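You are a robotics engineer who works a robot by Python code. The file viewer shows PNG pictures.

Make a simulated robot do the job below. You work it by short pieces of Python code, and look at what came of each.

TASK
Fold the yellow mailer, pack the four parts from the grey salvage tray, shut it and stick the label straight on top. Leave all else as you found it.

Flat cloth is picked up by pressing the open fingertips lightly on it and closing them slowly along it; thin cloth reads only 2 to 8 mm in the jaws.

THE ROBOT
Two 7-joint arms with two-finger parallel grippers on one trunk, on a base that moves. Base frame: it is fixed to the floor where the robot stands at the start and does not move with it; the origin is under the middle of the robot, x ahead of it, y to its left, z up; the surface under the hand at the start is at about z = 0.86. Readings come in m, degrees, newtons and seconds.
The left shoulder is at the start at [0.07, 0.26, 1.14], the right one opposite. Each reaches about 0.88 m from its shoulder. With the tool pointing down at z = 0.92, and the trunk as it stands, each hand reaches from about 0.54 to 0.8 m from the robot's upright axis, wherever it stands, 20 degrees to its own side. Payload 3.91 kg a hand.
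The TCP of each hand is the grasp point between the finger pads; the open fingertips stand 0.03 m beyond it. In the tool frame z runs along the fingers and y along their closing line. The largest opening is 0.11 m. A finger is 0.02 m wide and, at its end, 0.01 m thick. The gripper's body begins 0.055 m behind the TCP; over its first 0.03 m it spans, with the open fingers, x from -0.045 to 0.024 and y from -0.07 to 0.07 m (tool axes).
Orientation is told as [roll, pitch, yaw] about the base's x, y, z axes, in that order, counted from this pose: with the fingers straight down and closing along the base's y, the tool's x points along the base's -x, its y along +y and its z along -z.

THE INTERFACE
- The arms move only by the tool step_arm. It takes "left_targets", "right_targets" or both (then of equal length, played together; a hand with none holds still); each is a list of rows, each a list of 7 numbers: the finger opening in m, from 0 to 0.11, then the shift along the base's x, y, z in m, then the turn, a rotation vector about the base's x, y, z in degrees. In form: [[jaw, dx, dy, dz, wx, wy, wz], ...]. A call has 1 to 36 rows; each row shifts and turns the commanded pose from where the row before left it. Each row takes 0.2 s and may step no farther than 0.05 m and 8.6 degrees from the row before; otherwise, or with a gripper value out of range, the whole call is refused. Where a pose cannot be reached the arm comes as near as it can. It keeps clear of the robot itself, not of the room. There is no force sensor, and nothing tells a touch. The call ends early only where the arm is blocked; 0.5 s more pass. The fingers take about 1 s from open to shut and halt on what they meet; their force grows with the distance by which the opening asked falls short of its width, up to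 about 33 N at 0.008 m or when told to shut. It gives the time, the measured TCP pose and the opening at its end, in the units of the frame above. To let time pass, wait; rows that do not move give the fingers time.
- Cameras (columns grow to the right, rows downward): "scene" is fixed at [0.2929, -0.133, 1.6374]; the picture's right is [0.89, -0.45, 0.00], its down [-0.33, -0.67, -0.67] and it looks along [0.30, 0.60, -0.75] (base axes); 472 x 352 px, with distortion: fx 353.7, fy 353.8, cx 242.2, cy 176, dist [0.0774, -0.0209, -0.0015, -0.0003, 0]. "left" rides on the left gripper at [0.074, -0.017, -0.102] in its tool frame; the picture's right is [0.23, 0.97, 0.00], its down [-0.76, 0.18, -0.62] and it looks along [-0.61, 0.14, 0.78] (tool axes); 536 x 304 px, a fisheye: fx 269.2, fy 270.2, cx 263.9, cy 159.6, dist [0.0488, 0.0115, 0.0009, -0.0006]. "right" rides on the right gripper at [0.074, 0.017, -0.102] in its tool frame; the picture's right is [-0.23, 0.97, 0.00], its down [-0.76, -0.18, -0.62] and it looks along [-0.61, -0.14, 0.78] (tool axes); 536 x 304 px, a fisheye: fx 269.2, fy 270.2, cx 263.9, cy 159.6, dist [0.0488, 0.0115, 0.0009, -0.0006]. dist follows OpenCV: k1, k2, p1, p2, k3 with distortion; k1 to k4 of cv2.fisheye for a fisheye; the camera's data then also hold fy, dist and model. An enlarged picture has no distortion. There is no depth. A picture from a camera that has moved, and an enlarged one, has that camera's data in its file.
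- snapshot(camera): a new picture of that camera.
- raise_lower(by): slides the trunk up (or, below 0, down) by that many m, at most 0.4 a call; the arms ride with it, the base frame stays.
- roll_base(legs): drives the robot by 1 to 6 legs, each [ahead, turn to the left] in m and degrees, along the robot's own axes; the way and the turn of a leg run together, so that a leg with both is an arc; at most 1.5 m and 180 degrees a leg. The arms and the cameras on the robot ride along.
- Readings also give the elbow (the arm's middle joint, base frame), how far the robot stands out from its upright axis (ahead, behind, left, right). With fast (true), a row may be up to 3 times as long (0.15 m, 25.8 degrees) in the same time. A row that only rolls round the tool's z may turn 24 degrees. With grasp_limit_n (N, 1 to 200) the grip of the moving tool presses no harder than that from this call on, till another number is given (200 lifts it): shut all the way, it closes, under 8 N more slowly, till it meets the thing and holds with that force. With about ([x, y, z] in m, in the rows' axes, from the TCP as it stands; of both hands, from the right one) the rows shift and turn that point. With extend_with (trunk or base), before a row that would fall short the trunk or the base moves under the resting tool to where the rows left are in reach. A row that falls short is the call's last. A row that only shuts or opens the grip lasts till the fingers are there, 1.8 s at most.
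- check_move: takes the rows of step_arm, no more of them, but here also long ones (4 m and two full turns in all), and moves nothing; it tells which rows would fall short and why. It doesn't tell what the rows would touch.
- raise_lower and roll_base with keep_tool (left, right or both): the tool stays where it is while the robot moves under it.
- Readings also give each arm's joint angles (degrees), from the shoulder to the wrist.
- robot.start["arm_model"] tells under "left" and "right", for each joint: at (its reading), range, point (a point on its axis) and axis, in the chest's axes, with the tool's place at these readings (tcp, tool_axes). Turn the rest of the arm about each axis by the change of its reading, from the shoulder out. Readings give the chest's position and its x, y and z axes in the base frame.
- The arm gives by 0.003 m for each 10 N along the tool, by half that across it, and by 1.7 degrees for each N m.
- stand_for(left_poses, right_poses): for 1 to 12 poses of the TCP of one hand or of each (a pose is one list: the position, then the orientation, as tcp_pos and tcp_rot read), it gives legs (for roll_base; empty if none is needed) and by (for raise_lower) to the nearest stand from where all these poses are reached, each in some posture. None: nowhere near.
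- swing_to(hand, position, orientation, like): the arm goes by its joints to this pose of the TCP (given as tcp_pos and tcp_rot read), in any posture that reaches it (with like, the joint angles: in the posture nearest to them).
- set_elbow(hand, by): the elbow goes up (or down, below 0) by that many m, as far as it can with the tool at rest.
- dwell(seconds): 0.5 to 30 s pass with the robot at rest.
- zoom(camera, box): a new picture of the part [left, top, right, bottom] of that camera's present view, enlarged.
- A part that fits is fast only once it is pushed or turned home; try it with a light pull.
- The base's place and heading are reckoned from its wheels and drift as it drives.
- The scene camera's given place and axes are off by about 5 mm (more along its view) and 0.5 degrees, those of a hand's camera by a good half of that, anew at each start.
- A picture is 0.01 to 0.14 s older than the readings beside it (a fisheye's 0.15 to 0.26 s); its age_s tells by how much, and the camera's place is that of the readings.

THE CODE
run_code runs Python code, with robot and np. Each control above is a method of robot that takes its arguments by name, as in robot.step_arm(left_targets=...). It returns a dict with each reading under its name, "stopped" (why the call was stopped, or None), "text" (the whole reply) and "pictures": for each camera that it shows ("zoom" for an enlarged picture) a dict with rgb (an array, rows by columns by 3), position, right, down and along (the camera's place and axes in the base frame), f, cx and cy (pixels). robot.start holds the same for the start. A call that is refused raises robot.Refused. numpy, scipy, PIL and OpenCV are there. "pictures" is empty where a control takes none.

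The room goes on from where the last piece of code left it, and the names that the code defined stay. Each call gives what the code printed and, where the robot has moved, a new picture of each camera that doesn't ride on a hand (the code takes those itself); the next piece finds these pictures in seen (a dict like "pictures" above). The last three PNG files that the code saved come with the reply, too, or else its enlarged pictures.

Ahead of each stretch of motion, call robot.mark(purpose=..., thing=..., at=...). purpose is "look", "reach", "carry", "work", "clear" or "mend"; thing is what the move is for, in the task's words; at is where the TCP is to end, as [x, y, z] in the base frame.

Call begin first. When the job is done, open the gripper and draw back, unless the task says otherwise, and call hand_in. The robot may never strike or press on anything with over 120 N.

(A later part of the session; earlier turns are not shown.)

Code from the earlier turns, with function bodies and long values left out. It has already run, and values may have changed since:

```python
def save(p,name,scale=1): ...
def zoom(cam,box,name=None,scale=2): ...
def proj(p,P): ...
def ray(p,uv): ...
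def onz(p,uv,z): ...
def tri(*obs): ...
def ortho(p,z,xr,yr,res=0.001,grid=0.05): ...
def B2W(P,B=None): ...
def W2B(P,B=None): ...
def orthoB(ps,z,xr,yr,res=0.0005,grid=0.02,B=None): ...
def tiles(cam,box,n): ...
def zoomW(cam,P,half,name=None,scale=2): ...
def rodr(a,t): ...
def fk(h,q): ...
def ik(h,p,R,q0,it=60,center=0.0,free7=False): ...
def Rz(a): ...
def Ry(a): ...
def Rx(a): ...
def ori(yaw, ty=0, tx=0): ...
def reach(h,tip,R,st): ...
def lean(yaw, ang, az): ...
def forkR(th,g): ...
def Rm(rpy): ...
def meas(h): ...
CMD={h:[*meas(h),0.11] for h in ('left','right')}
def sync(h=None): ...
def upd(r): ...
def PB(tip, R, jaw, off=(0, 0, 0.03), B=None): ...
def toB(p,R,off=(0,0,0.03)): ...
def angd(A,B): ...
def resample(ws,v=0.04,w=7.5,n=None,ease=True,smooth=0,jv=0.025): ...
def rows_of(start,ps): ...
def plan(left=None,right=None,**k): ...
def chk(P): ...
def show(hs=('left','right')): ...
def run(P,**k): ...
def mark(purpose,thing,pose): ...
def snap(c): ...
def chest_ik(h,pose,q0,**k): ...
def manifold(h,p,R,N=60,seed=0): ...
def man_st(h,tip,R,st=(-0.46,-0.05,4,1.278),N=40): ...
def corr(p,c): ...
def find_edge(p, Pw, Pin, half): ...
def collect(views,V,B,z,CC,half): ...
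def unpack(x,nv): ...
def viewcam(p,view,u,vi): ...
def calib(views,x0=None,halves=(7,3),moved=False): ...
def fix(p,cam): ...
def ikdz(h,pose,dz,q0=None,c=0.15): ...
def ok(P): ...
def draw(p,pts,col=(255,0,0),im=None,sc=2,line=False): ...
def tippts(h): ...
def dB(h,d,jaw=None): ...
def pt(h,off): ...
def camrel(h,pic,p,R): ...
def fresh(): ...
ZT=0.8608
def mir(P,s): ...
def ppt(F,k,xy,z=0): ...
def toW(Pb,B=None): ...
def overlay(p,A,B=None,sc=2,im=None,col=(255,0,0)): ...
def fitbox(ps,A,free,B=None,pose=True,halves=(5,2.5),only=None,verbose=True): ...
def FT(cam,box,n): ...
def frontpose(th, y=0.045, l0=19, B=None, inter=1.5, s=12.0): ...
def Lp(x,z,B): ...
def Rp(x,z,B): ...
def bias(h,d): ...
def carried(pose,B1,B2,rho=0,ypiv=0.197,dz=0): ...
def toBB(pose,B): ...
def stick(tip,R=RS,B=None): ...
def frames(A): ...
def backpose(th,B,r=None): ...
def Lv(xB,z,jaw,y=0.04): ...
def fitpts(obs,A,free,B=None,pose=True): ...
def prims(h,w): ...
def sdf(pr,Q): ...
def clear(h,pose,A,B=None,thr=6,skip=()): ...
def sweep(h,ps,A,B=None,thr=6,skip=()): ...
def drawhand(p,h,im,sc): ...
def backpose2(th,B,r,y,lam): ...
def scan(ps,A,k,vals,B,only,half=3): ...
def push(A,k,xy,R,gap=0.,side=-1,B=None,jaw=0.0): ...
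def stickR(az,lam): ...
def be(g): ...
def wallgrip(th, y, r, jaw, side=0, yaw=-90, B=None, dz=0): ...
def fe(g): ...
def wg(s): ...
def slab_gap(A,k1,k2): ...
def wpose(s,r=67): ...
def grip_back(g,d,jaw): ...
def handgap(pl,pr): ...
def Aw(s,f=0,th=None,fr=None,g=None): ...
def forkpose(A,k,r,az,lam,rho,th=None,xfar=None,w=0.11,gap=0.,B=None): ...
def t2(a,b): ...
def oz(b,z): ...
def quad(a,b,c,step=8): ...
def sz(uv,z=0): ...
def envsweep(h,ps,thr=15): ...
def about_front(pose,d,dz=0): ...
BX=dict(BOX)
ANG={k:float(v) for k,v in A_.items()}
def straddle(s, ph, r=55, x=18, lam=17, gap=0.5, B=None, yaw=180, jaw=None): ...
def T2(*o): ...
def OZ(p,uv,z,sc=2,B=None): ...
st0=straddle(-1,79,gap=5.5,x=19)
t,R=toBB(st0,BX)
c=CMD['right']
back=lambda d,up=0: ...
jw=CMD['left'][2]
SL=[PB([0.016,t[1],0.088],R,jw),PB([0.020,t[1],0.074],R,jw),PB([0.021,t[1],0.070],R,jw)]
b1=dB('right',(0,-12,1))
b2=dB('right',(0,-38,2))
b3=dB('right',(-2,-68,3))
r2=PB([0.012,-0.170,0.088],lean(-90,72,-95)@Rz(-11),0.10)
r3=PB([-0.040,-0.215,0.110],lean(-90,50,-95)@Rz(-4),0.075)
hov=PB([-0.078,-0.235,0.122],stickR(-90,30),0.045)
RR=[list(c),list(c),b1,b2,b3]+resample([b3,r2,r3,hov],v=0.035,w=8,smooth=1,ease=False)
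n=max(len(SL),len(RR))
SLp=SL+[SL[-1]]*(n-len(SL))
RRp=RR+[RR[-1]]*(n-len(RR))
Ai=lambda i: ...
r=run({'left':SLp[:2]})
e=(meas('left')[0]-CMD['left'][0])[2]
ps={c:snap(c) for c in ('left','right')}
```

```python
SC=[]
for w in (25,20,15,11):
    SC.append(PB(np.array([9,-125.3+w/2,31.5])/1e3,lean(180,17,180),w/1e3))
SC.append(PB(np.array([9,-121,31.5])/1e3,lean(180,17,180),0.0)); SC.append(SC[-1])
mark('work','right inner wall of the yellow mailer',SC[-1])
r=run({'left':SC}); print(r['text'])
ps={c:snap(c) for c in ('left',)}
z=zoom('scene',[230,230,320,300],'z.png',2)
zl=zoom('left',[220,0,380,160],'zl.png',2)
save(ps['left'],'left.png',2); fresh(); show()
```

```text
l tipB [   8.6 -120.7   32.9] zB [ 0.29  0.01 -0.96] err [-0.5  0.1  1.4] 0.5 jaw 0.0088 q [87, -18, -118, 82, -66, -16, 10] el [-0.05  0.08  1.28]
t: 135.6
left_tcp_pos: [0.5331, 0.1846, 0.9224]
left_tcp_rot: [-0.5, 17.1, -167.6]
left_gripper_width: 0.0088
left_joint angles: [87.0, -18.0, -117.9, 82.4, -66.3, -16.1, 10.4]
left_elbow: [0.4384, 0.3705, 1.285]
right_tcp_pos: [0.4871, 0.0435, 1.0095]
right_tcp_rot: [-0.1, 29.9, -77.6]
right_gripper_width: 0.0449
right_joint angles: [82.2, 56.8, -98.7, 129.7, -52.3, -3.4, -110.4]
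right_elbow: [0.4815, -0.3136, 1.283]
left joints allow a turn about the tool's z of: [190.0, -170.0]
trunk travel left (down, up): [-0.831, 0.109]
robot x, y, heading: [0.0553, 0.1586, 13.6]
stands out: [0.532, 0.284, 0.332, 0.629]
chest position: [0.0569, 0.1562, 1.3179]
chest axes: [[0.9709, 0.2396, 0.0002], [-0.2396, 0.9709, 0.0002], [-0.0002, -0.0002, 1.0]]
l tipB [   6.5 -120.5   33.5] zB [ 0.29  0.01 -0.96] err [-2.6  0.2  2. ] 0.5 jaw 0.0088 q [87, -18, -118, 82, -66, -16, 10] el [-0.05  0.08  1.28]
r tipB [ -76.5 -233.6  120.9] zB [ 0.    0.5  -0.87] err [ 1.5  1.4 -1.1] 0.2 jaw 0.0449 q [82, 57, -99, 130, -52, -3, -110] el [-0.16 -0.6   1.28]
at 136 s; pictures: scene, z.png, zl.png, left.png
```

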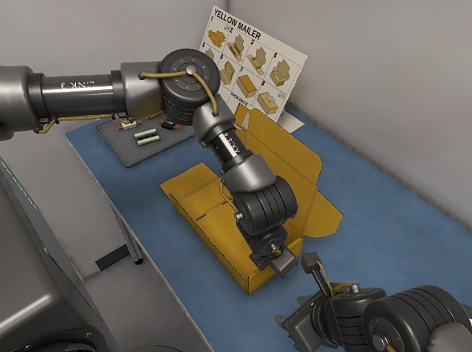

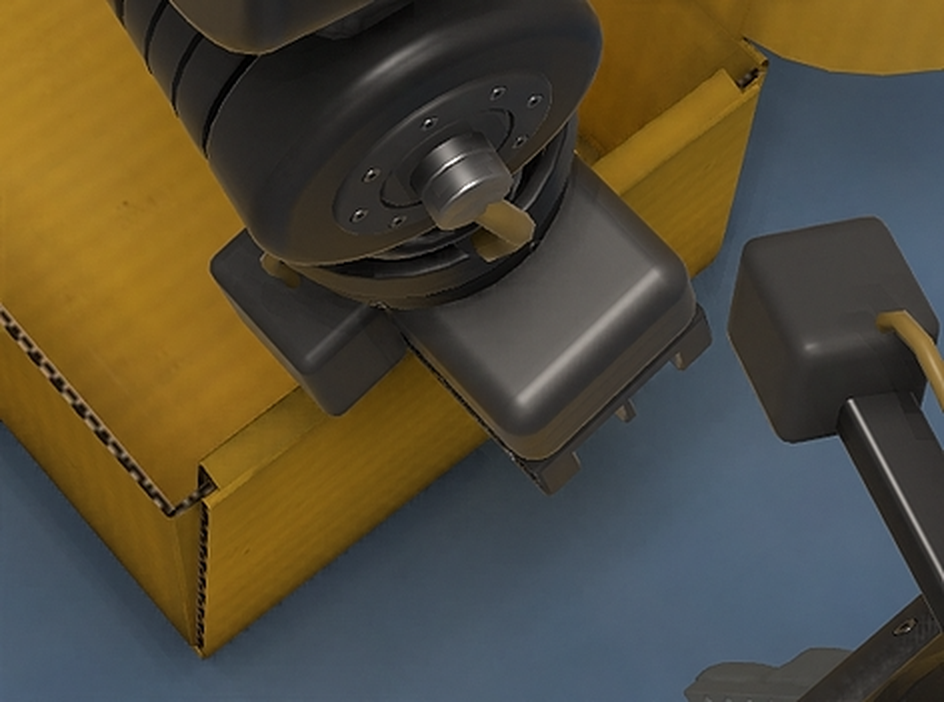

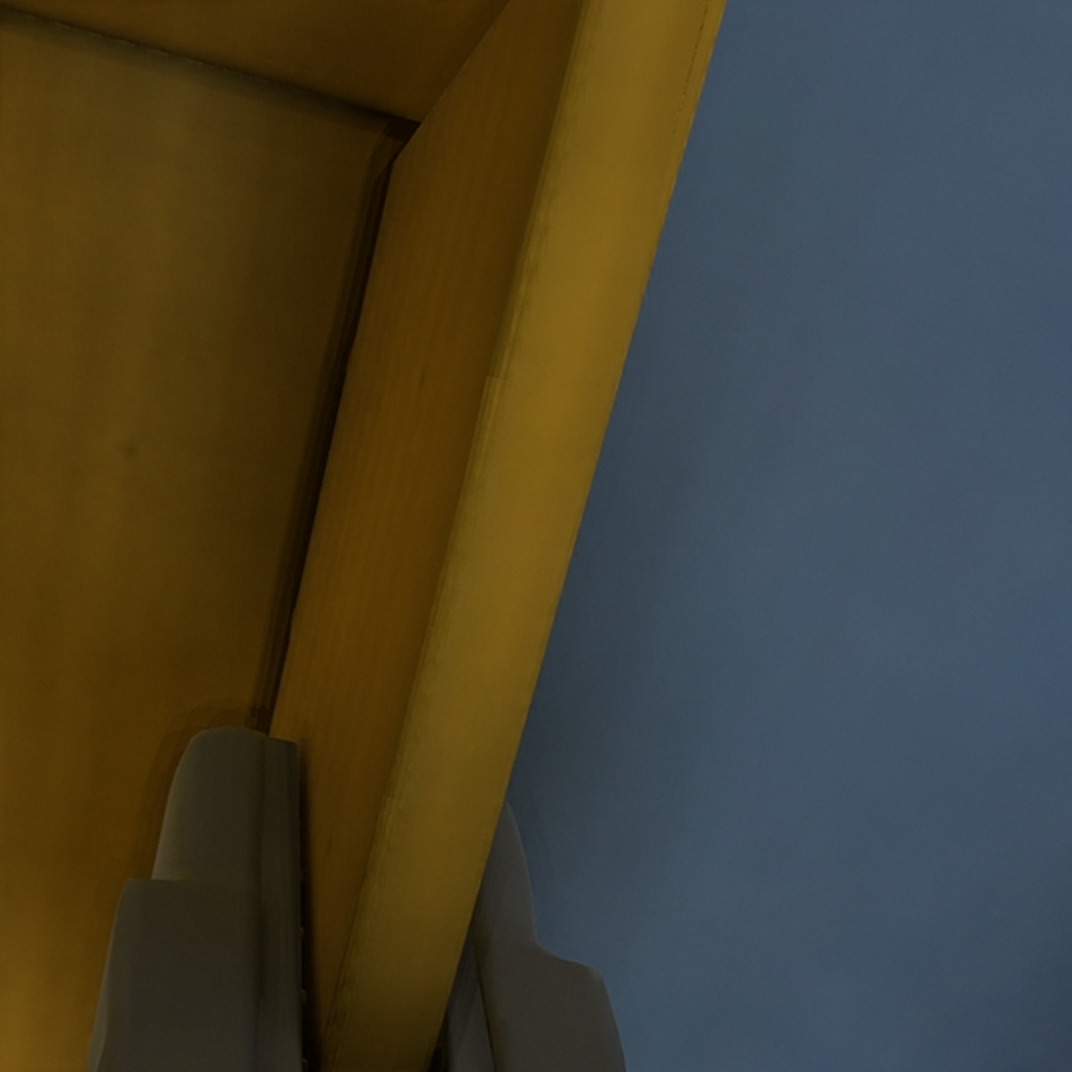

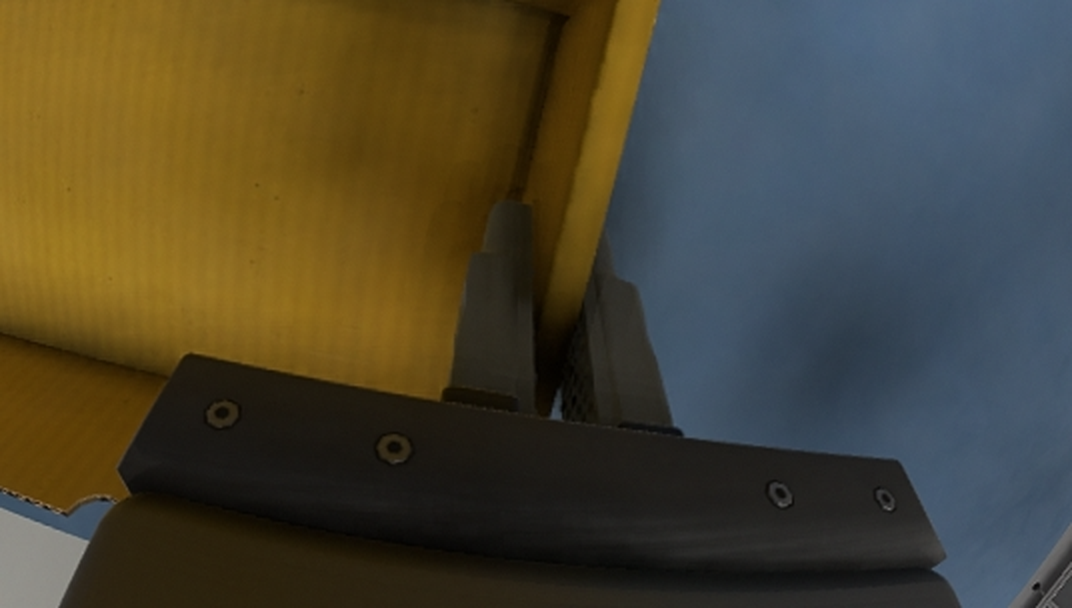

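```python
def enh(p,name,g=0.55,sc=2):
    a=p['rgb'].astype(float); a=a/np.percentile(a,99.5); a=(np.clip(a,0,1)**g*255).astype(np.uint8); save(a,name,sc)
zl=fix(zoom('left',[250,0,310,100]),'left'); enh(zl,'zl.png')
za=fix(zoom('scene',[240,268,262,290]),'scene'); enh(za,'za.png',0.7)
zb=fix(zoom('scene',[288,226,310,248]),'scene'); enh(zb,'zb.png',0.7)
print(zl['rgb'].shape,za['rgb'].shape)
```

```text
(536, 536, 3) (351, 472, 3)
at 136 s; pictures: zl.png, za.png, zb.png
```

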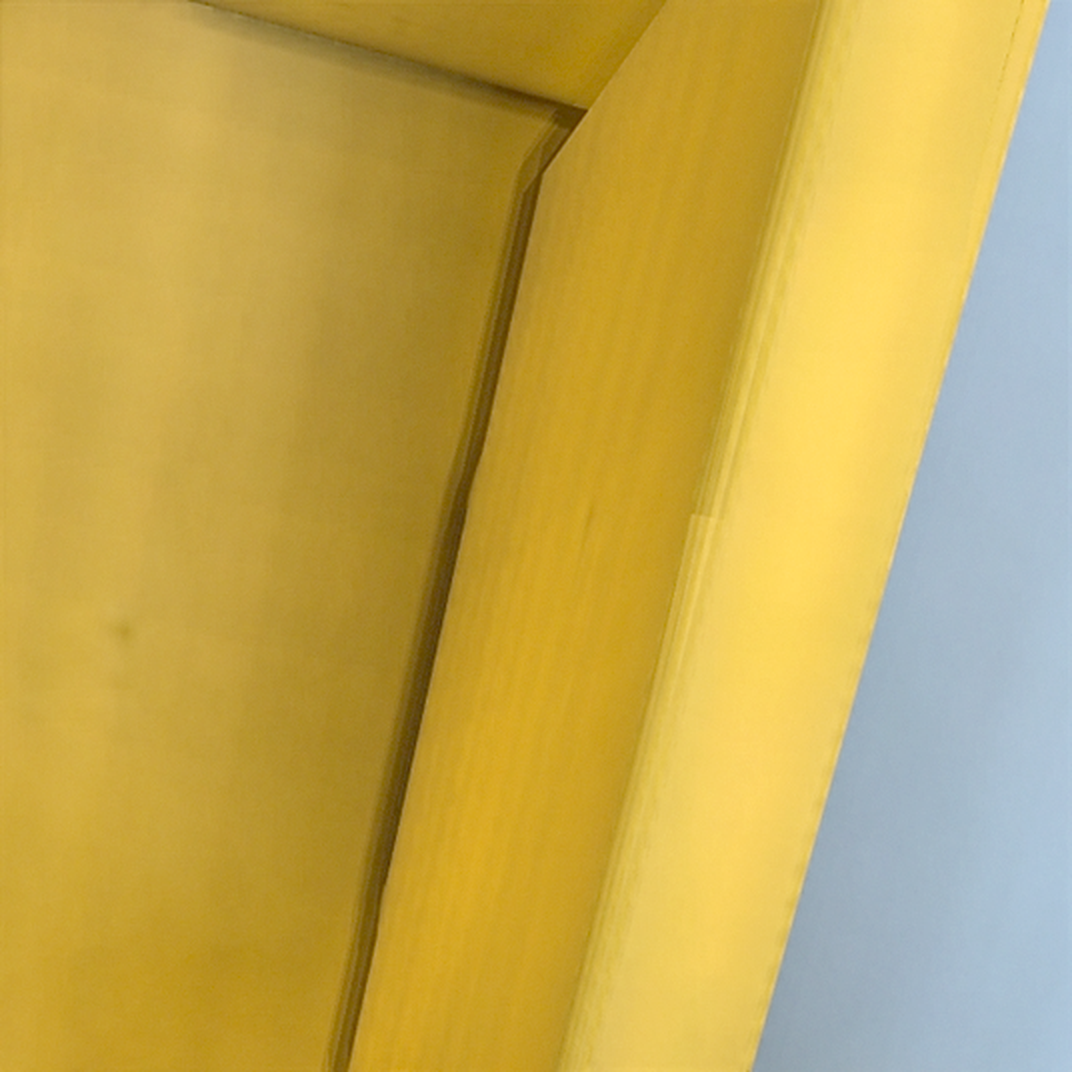

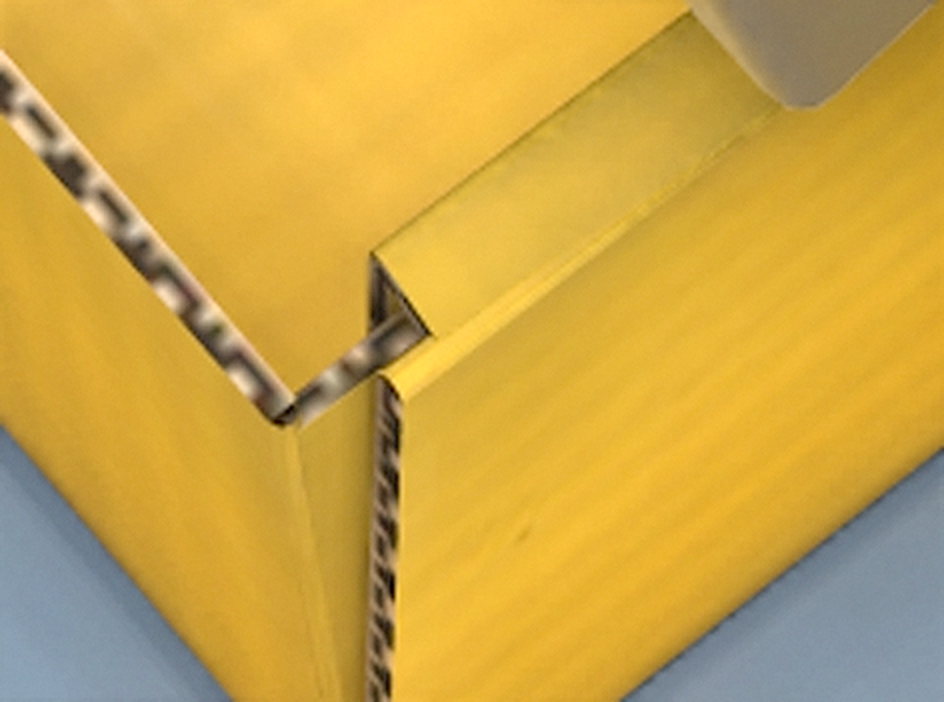

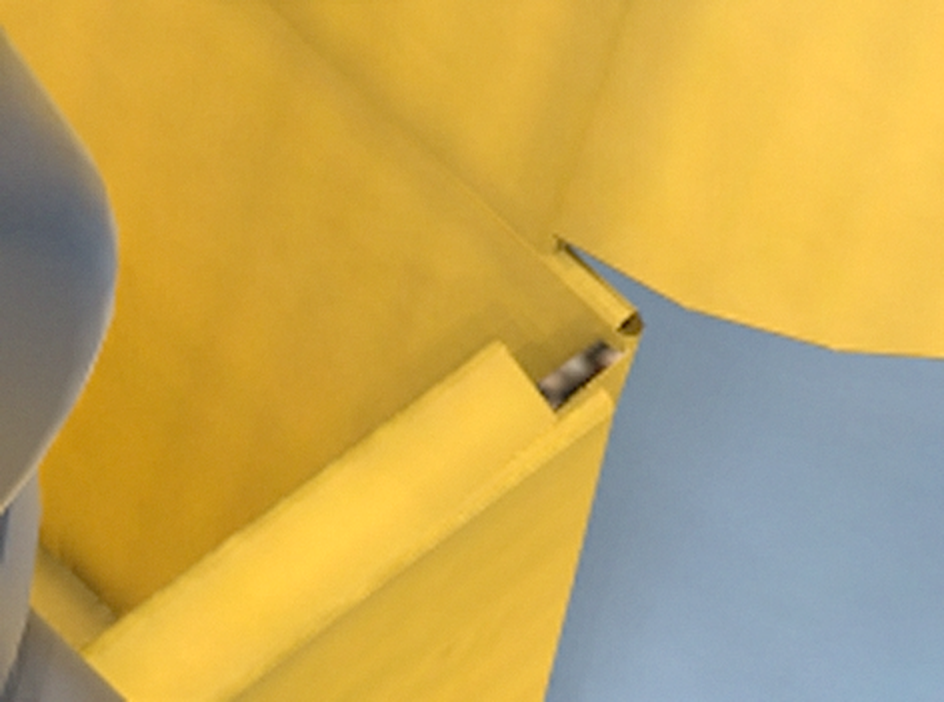

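```python
def onx(p,uv,x,sc=2,ax=0,B=None):
    B=B or BX; o,d=ray(p,(np.array(uv)+0.5)/sc-0.5); ob=(W2B(o,B)-[0,0,ZT])*1e3; db=Rz(-B['a'])@d; return (ob+db*(x-ob[ax])/db[ax]).round(1)
print(onx(zb,(556,412),78),onx(zb,(500,340),78), OZ(za,(432,336),78),OZ(za,(375,252),78))
D=[dB('left',(0,0,-d)) for d in (0,2,4.5,7,9,9)]
mark('work','tabs of the right inner wall',D[-1])
r=run({'left':D},grasp_limit_n=16)
zl=fix(zoom('left',[250,0,310,100]),'left'); enh(zl,'zl.png')
za=fix(zoom('scene',[240,268,262,290]),'scene'); enh(za,'za.png',0.7)
zb=fix(zoom('scene',[288,226,310,248]),'scene'); enh(zb,'zb.png',0.7)
fresh(); show(('left',))
```

```text
[  78.  -120.1   71.8] [  78.  -114.    73.9] [ -79.5 -121.7   78. ] [ -78.6 -114.7   78. ]
l tipB [   8.1 -121.9   28.3] zB [ 0.3   0.   -0.95] err [-1.1 -0.9  5.7] 0.3 jaw 0.0089 q [84, -17, -115, 81, -69, -19, 8] el [-0.05  0.09  1.27]
l tipB [   7.1 -120.1   29.1] zB [ 0.29  0.   -0.96] err [-1.9  0.9  6.6] 0.1 jaw 0.0089 q [84, -17, -115, 81, -69, -19, 8] el [-0.05  0.09  1.27]
at 137 s; pictures: scene, zl.png, za.png, zb.png
```

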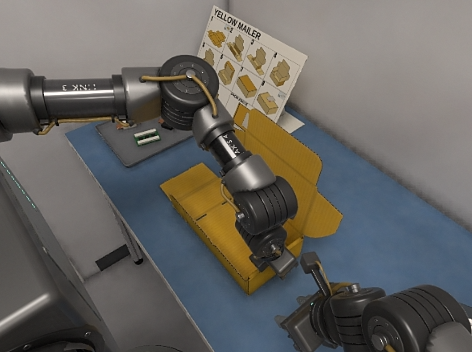

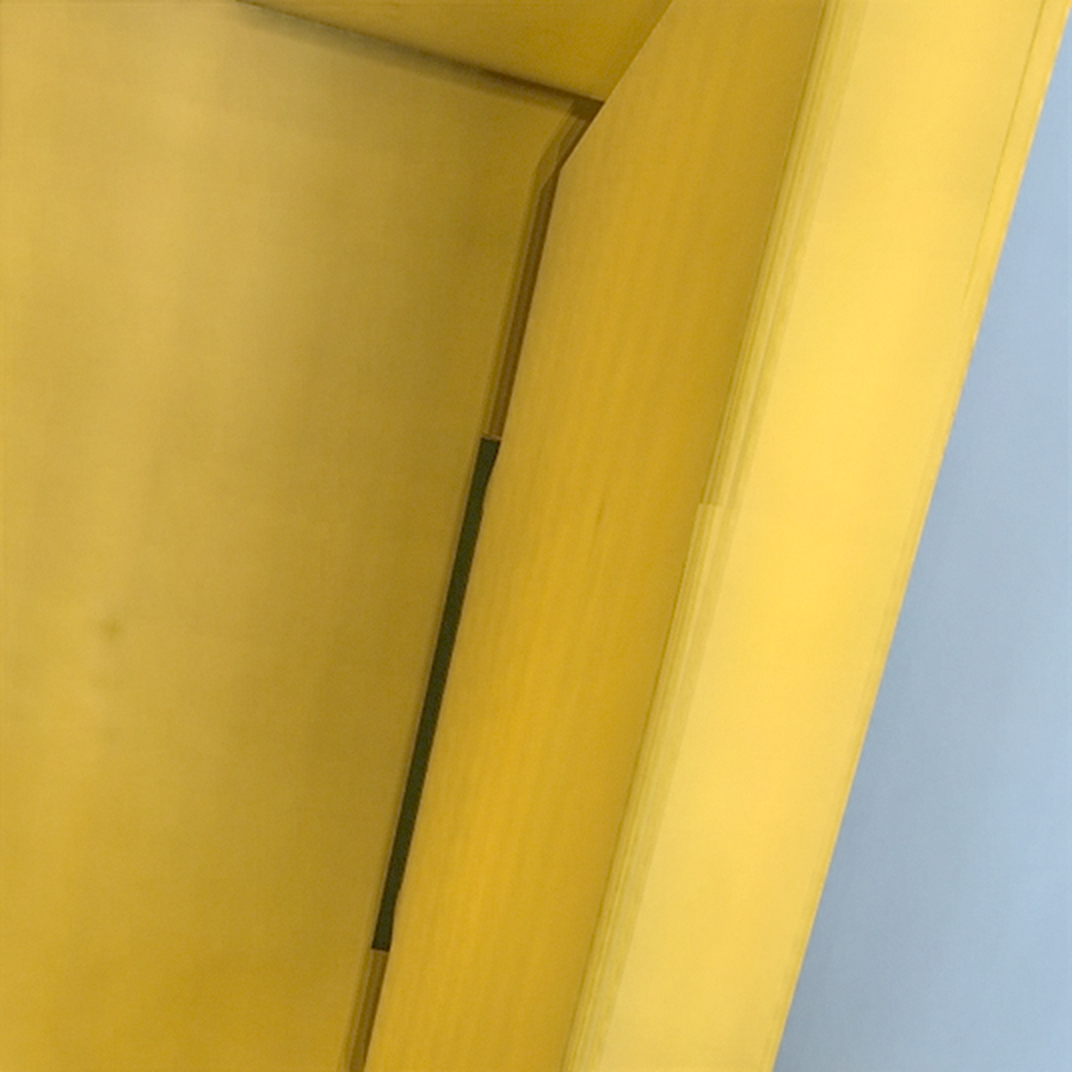

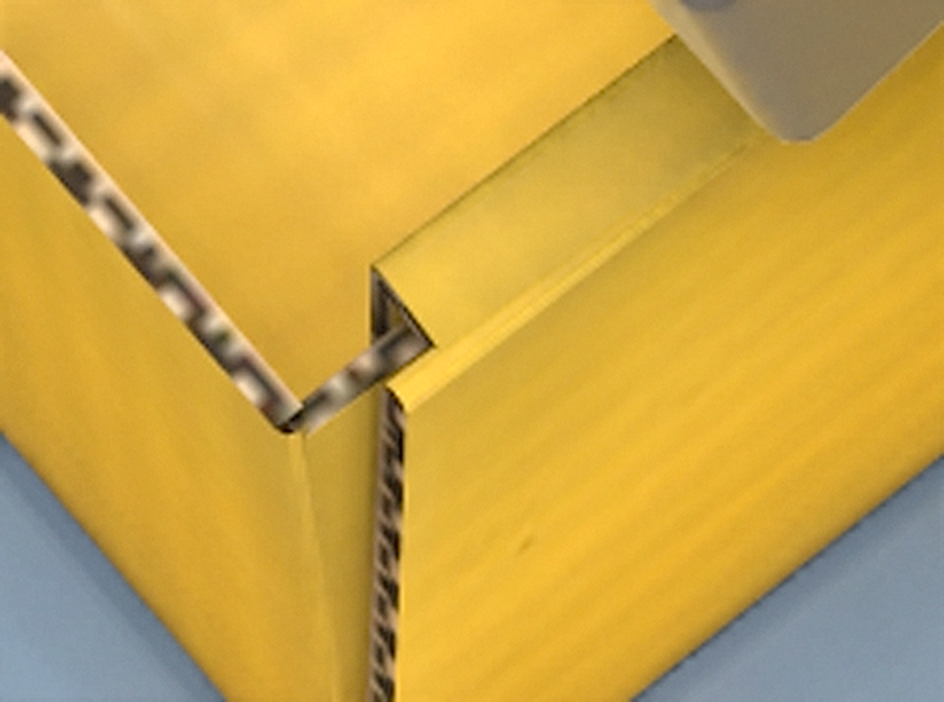

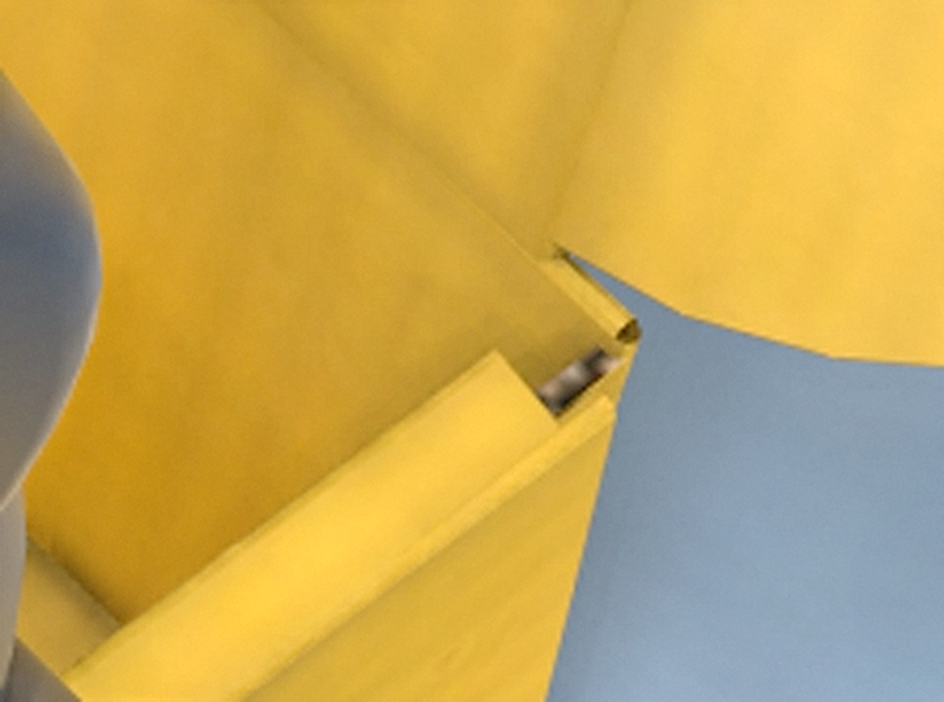

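```python
print(r['text']); print([k for k in r])
print(onx(zb,(556,418),78),onx(zb,(497,352),78),onx(zb,(250,0),81),onx(zb,(550,260),81))
for uv in [(481,438),(501,440),(372,948),(391,950)]: print(OZ(zl,uv,2.3))
for uv in [(563,167),(497,470),(483,505),(399,888),(394,925),(368,1071)]: print(uv,onx(zl,uv,-116.4,ax=1))
z2=fix(zoom('left',[262,30,290,58]),'left'); enh(z2,'zl.png')
```

```text
t: 137.2
left_tcp_pos: [0.5327, 0.1835, 0.9177]
left_tcp_rot: [-0.1, 17.3, -167.4]
left_gripper_width: 0.0089
left_joint angles: [84.5, -17.0, -115.2, 81.2, -68.6, -18.8, 8.3]
left_elbow: [0.4344, 0.3769, 1.2741]
right_tcp_pos: [0.4864, 0.0429, 1.0092]
right_tcp_rot: [-0.1, 29.8, -77.6]
right_gripper_width: 0.0449
right_joint angles: [82.1, 56.7, -98.7, 129.7, -52.3, -3.4, -110.5]
right_elbow: [0.4824, -0.3132, 1.2856]
left joints allow a turn about the tool's z of: [190.0, -170.0]
trunk travel left (down, up): [-0.831, 0.109]
robot x, y, heading: [0.0553, 0.1587, 13.6]
stands out: [0.531, 0.284, 0.332, 0.629]
chest position: [0.0552, 0.1563, 1.3197]
chest axes: [[0.9708, 0.2399, 0.0012], [-0.2399, 0.9708, -0.0003], [-0.0012, 0.0, 1.0]]
['stopped', 'text', 't', 'left_tcp_pos', 'left_tcp_rot', 'left_gripper_width', 'left_joint angles', 'left_elbow', 'right_tcp_pos', 'right_tcp_rot', 'right_gripper_width', 'right_joint angles', 'right_elbow', "left joints allow a turn about the tool's z of", 'trunk travel left (down, up)', 'robot x, y, heading', 'stands out', 'chest position', 'chest axes', 'pictures']
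[  78.  -120.2   71.1] [  78.  -114.    72.3] [ 81.  -84.   80.2] [  81.  -114.6   82.4]
[  54.2 -114.7    2.3]
[  54.3 -116.     2.3]
[  21.3 -114.6    2.3]
[  21.5 -116.     2.3]
(563, 167) [  70.6 -116.4    0.1]
(497, 470) [  52.8 -116.4   -0.4]
(483, 505) [  50.8 -116.4   -4.8]
(399, 888) [  25.  -116.4   -6.2]
(394, 925) [  22.6 -116.4   -4. ]
(368, 1071) [  12.7 -116.4    0. ]
at 137 s; pictures: zl.png
```

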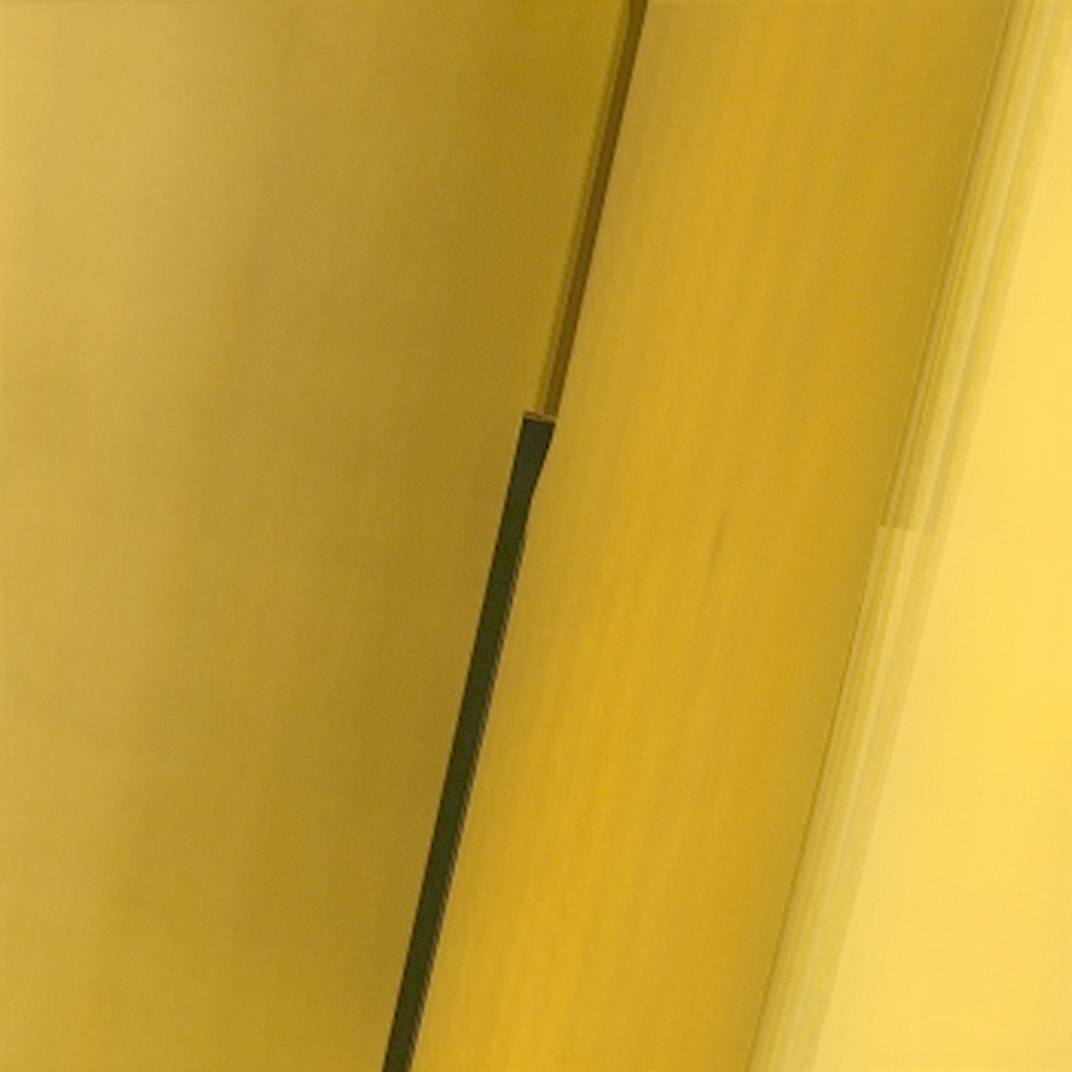

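```python
D=[dB('left',(0,0,-d)) for d in (0,2.5,5,5)]
r=run({'left':D},grasp_limit_n=200)
za=fix(zoom('scene',[240,268,262,290]),'scene'); zb=fix(zoom('scene',[288,226,310,248]),'scene'); zl=fix(zoom('left',[250,0,310,100]),'left')
e=(meas('left')[0]-CMD['left'][0])[2]*1e3
D=[dB('left',(0,0,e-3)),dB('left',(0,1.5,e-2),0.015),dB('left',(0,3,e-2),0.021)]
mark('clear','right inner wall of the yellow mailer',D[-1])
r=run({'left':D})
za2=fix(zoom('scene',[240,268,262,290]),'scene'); zb2=fix(zoom('scene',[288,226,310,248]),'scene'); zl2=fix(zoom('left',[250,0,310,100]),'left')
enh({'rgb':np.hstack([zl['rgb'],zl2['rgb']])},'zl.png',sc=1.2)
enh({'rgb':np.vstack([np.hstack([za['rgb'],za2['rgb']]),np.hstack([zb['rgb'],zb2['rgb']])])},'za.png',0.7,1.3)
save(snap('left'),'left.png',2)
```

```text
l tipB [   8.1 -121.9   27.9] zB [ 0.3   0.   -0.95] err [-1.1 -0.9 10.3] 0.3 jaw 0.0087 q [84, -17, -115, 81, -68, -19, 8] el [-0.06  0.09  1.27]
l tipB [   9.7 -117.3   24.9] zB [ 0.3   0.   -0.96] err [ 0.6  0.6 -0.9] 0.2 jaw 0.0209 q [84, -16, -115, 82, -68, -19, 8] el [-0.05  0.09  1.27]
at 139 s; pictures: scene, zl.png, za.png, left.png
```

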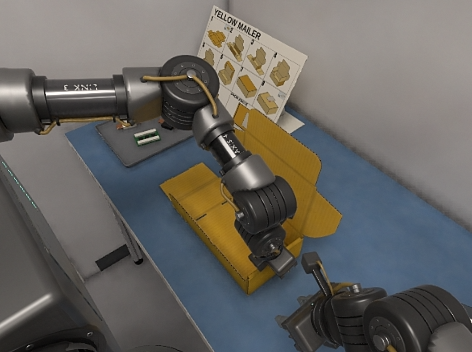

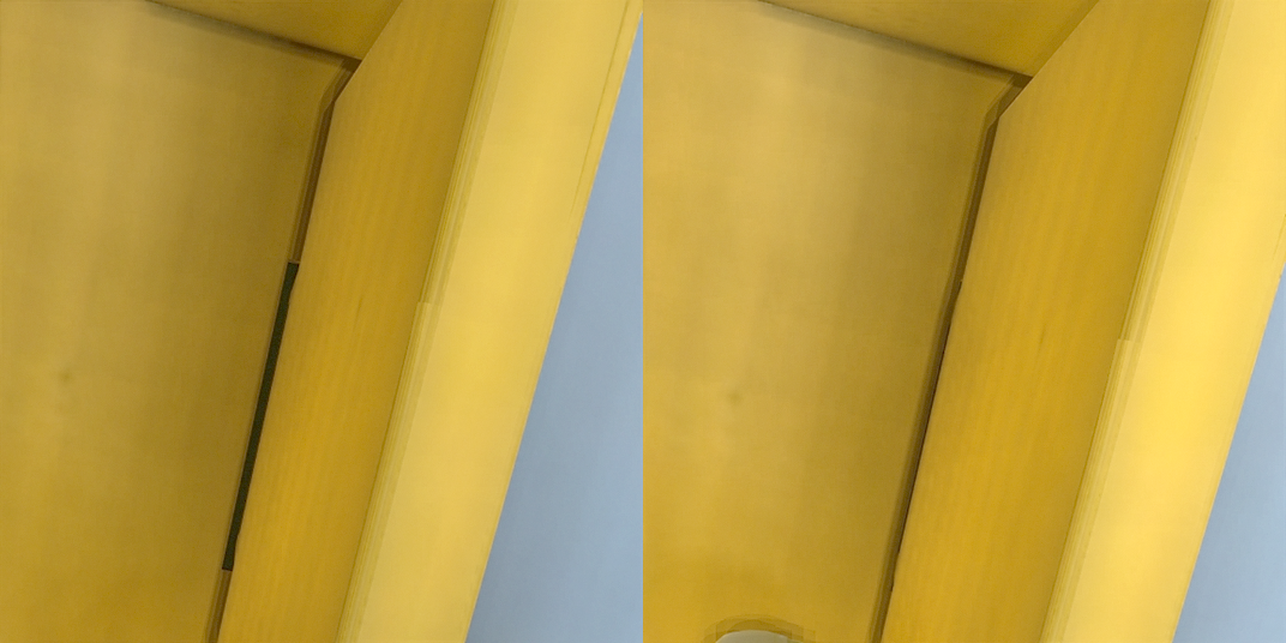

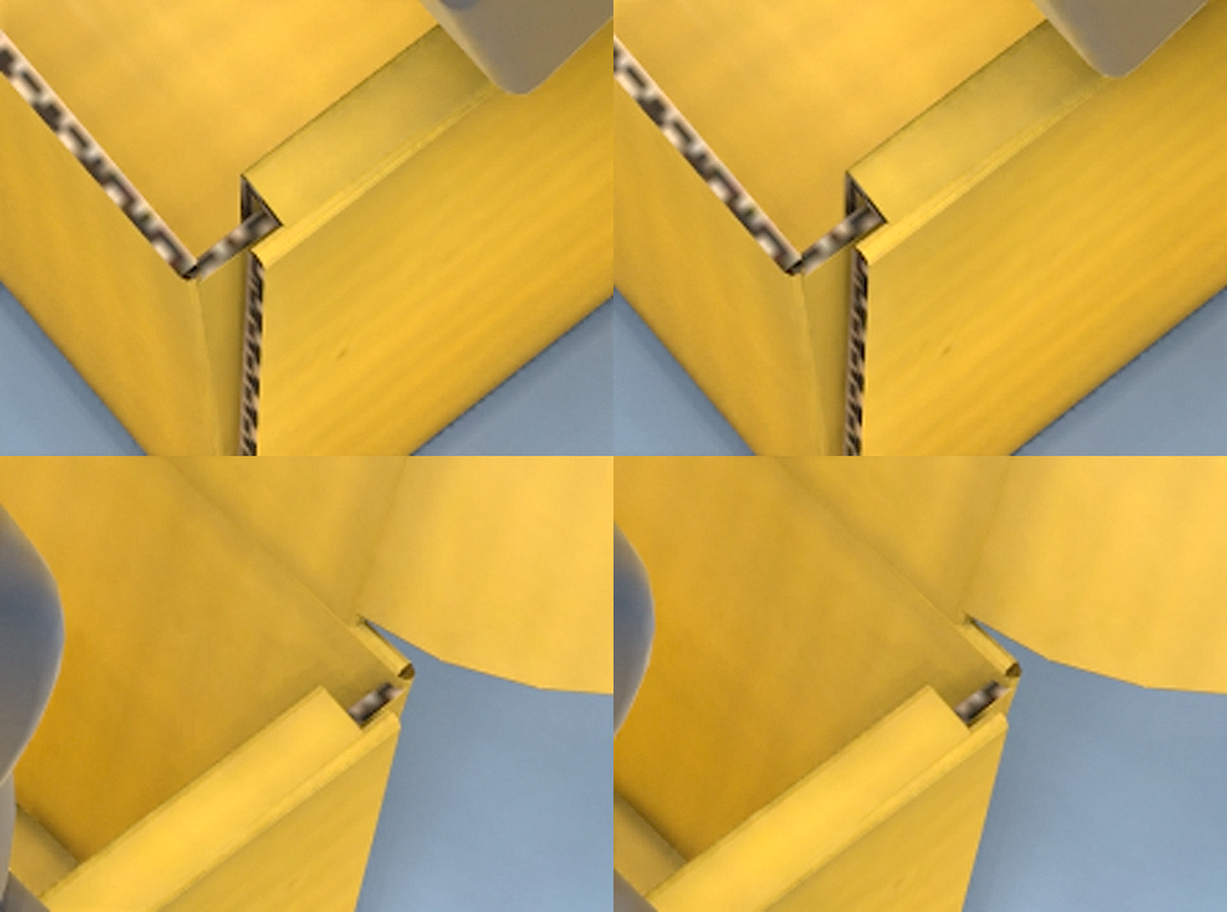

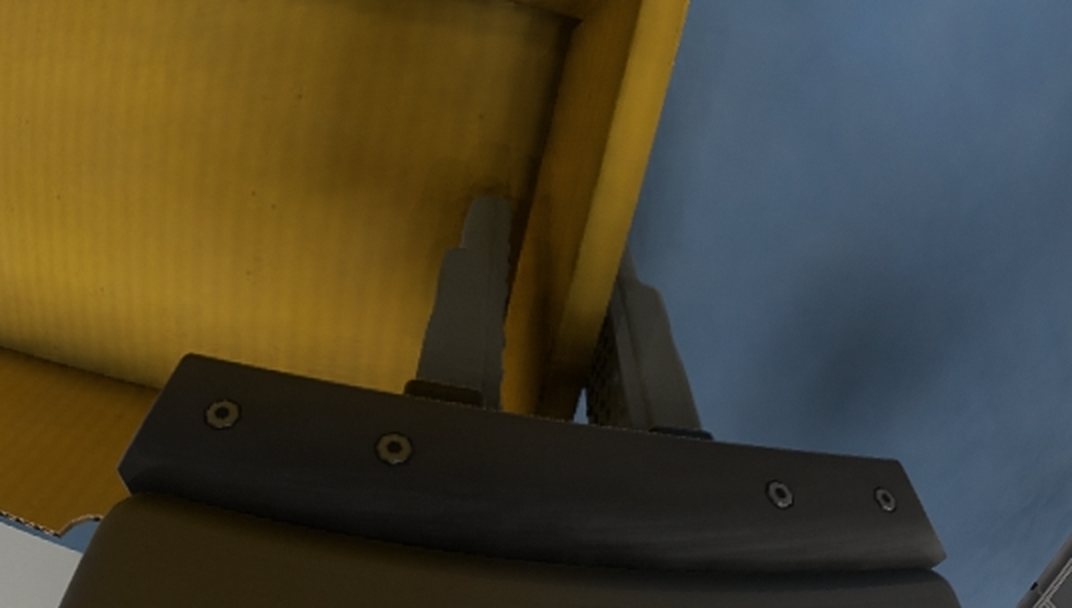

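```python
ANG.update(oR=90,sR=80,iR=99,front=86,back=85)
TS=FT('scene',[150,95,350,300],(2,3))
pl=fix(snap('left'),'left')
A1,B1=fitbox(TS,ANG,['front','back','feL','beL','lid','fR','fL','tuck','oL','iL'],B=BX,only=['base','front','feL','beL','oL','iL','fR','fL','tuck','oR'])
z=fix(zoom('scene',[150,95,350,300]),'scene'); save(overlay(z,A1,B1,3),'o.png')
z=fix(zoom('scene',[150,150,240,240]),'scene'); save(overlay(z,A1,B1,3),'o2.png')
```

```text
pose vs BX [-2.8  1.9] -0.18 {'front': np.float64(86.0), 'back': np.float64(86.1), 'feL': np.float64(1.0), 'beL': np.float64(-5.3), 'lid': np.float64(-2.8), 'fR': np.float64(-13.0), 'fL': np.float64(-7.3), 'tuck': np.float64(-0.5), 'oL': np.float64(0.6), 'iL': np.float64(-0.1)}
   n/res {'base': (13, 0.0), 'fL': (1, 0.0), 'fR': (18, 0.1), 'iL': (30, 0.1), 'oL': (4, 0.4), 'oR': (10, 0.2), 'tuck': (12, 0.3)}
at 139 s; pictures: o.png, o2.png
```

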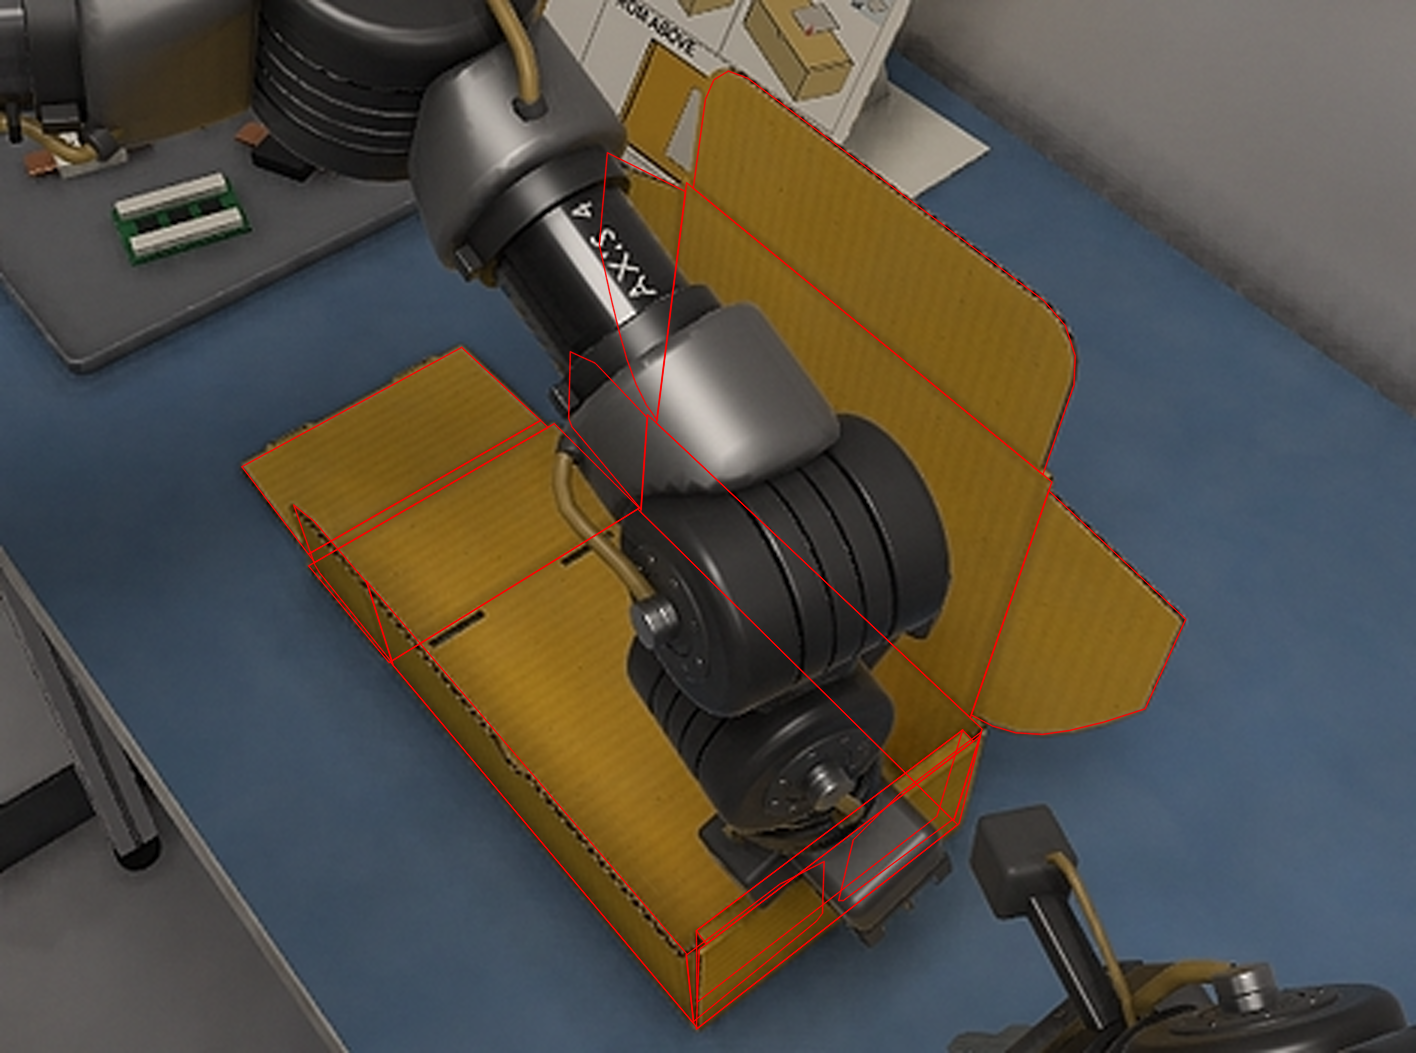

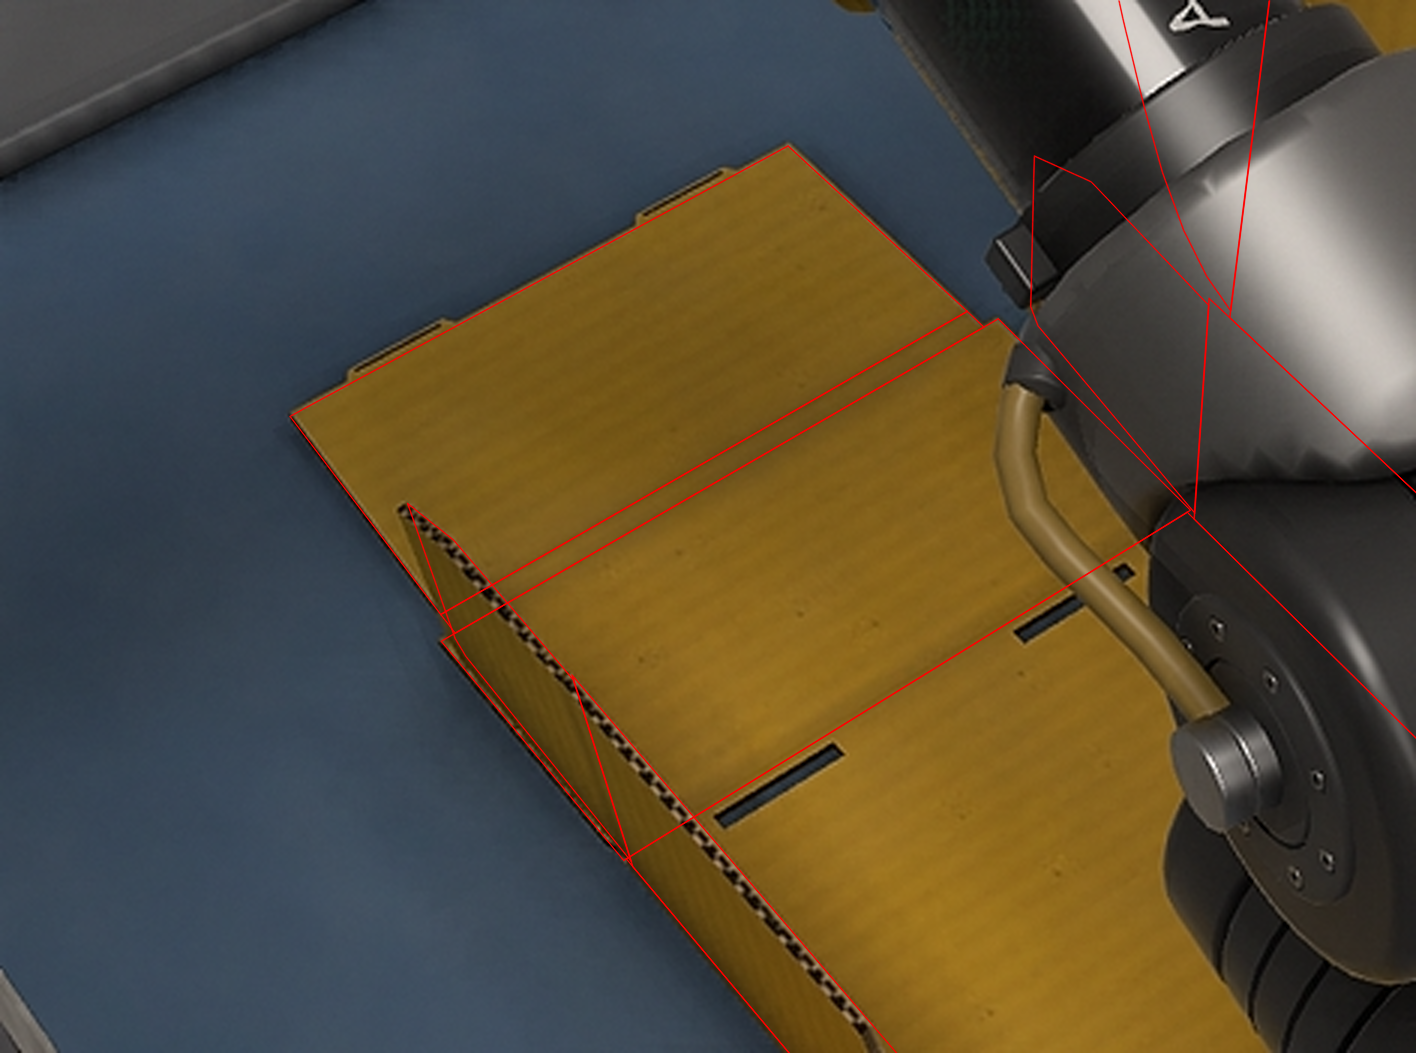

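```python
BX=B1; BOX=B1
ANG.update(front=84.5,back=86.0,lid=-2.6,fL=-1.5,oL=0.3)
# left: out of the box, over to the front left ear
c=CMD['left']; t0,R0=toBB(c,BX); print((t0*1e3).round(1))
RE=stickR(90,38)
fe=lambda a,R=RE,gap=0,r=57,h=44:push(dict(ANG,feL=a),'feL',(-80.3-h,120.8+r),R,gap)
e0=fe(0,gap=8); print((toBB(e0,BX)[0]*1e3).round(1))
l1=PB(t0+[0,0,0.035],R0,0.024); l2=PB(t0+[-0.004,0.004,0.070],R0,0.024)
l3=PB([-0.020,-0.040,0.112],stickR(160,20),0.01); l4=PB([-0.085,0.120,0.118],stickR(110,32),0.0)
l5=PB([-0.110,0.190,0.085],stickR(93,37),0.0)
PL=resample([list(c),l1,l2,l3,l4,l5,e0],v=0.04,w=8,smooth=1)
gR=lambda jaw,up=0,dz=0:wallgrip(85,-0.035-up*np.tan(np.radians(22)),0.024+up,jaw,side=-22,dz=dz)
r1=PB([-0.088,-0.130,0.120],stickR(-90,25),0.042)
n=len(PL); PR=[list(CMD['right'])]*6+resample([list(CMD['right']),r1,gR(0.04,0.075),gR(0.03,0.03),gR(0.02)],n=n-6,smooth=1)
print(n, max(np.linalg.norm(a[0]-b[0]) for a,b in zip(PR[1:],PR[:-1])))
print('L'); sweep('left',PL,ANG,thr=7); print('R'); sweep('right',PR,ANG,thr=7)
print([handgap(a,b)[0] for a,b in zip(PL,PR)]); envsweep('left',PL); envsweep('right',PR); print(ok({'left':PL,'right':PR}))
```

```text
[  12.2 -119.9   25.8]
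[-104.1  177.8   43.1]
16 0.03111820700973557
L
   0 {'tip+/oR': 6, 'fin+/oR': 6, 'fin+/sR': 6}
   1 {'tip+/oR': 0, 'tip+/sR': 0}
   15 {'fin-/feL': 4}
R
   11 {'tip+/feR': 4, 'fin+/feR': 7, 'tip+/oR': 5, 'fin+/oR': 5, 'tip+/sR': -2, 'fin+/sR': 3, 'tip+/iR': -2, 'fin+/iR': 3}
   12 {'fin+/feR': 7, 'fin+/sR': 2, 'fin+/iR': 2}
   13 {'body/oR': 7, 'body/sR': 6, 'body/iR': 7}
   14 {'tip+/base': -1, 'body/front': -4, 'boss/front': -5, 'boss/feR': -3, 'boss/oR': -7, 'boss/sR': -7, 'boss/iR': -5, 'tip+/table': 1, 'tip-/table': -2}
   15 {'tip+/base': -3, 'body/front': -5, 'boss/front': -8, 'boss/feR': 4, 'boss/oR': 6, 'boss/sR': -1, 'boss/iR': -1, 'tip+/table': -2, 'tip-/table': -4}
[40, 43, 69, 90, 119, 153, 167, 172, 169, 161, 165, 178, 197, 206, 193, 172]
True
at 139 s; pictures: scene
```

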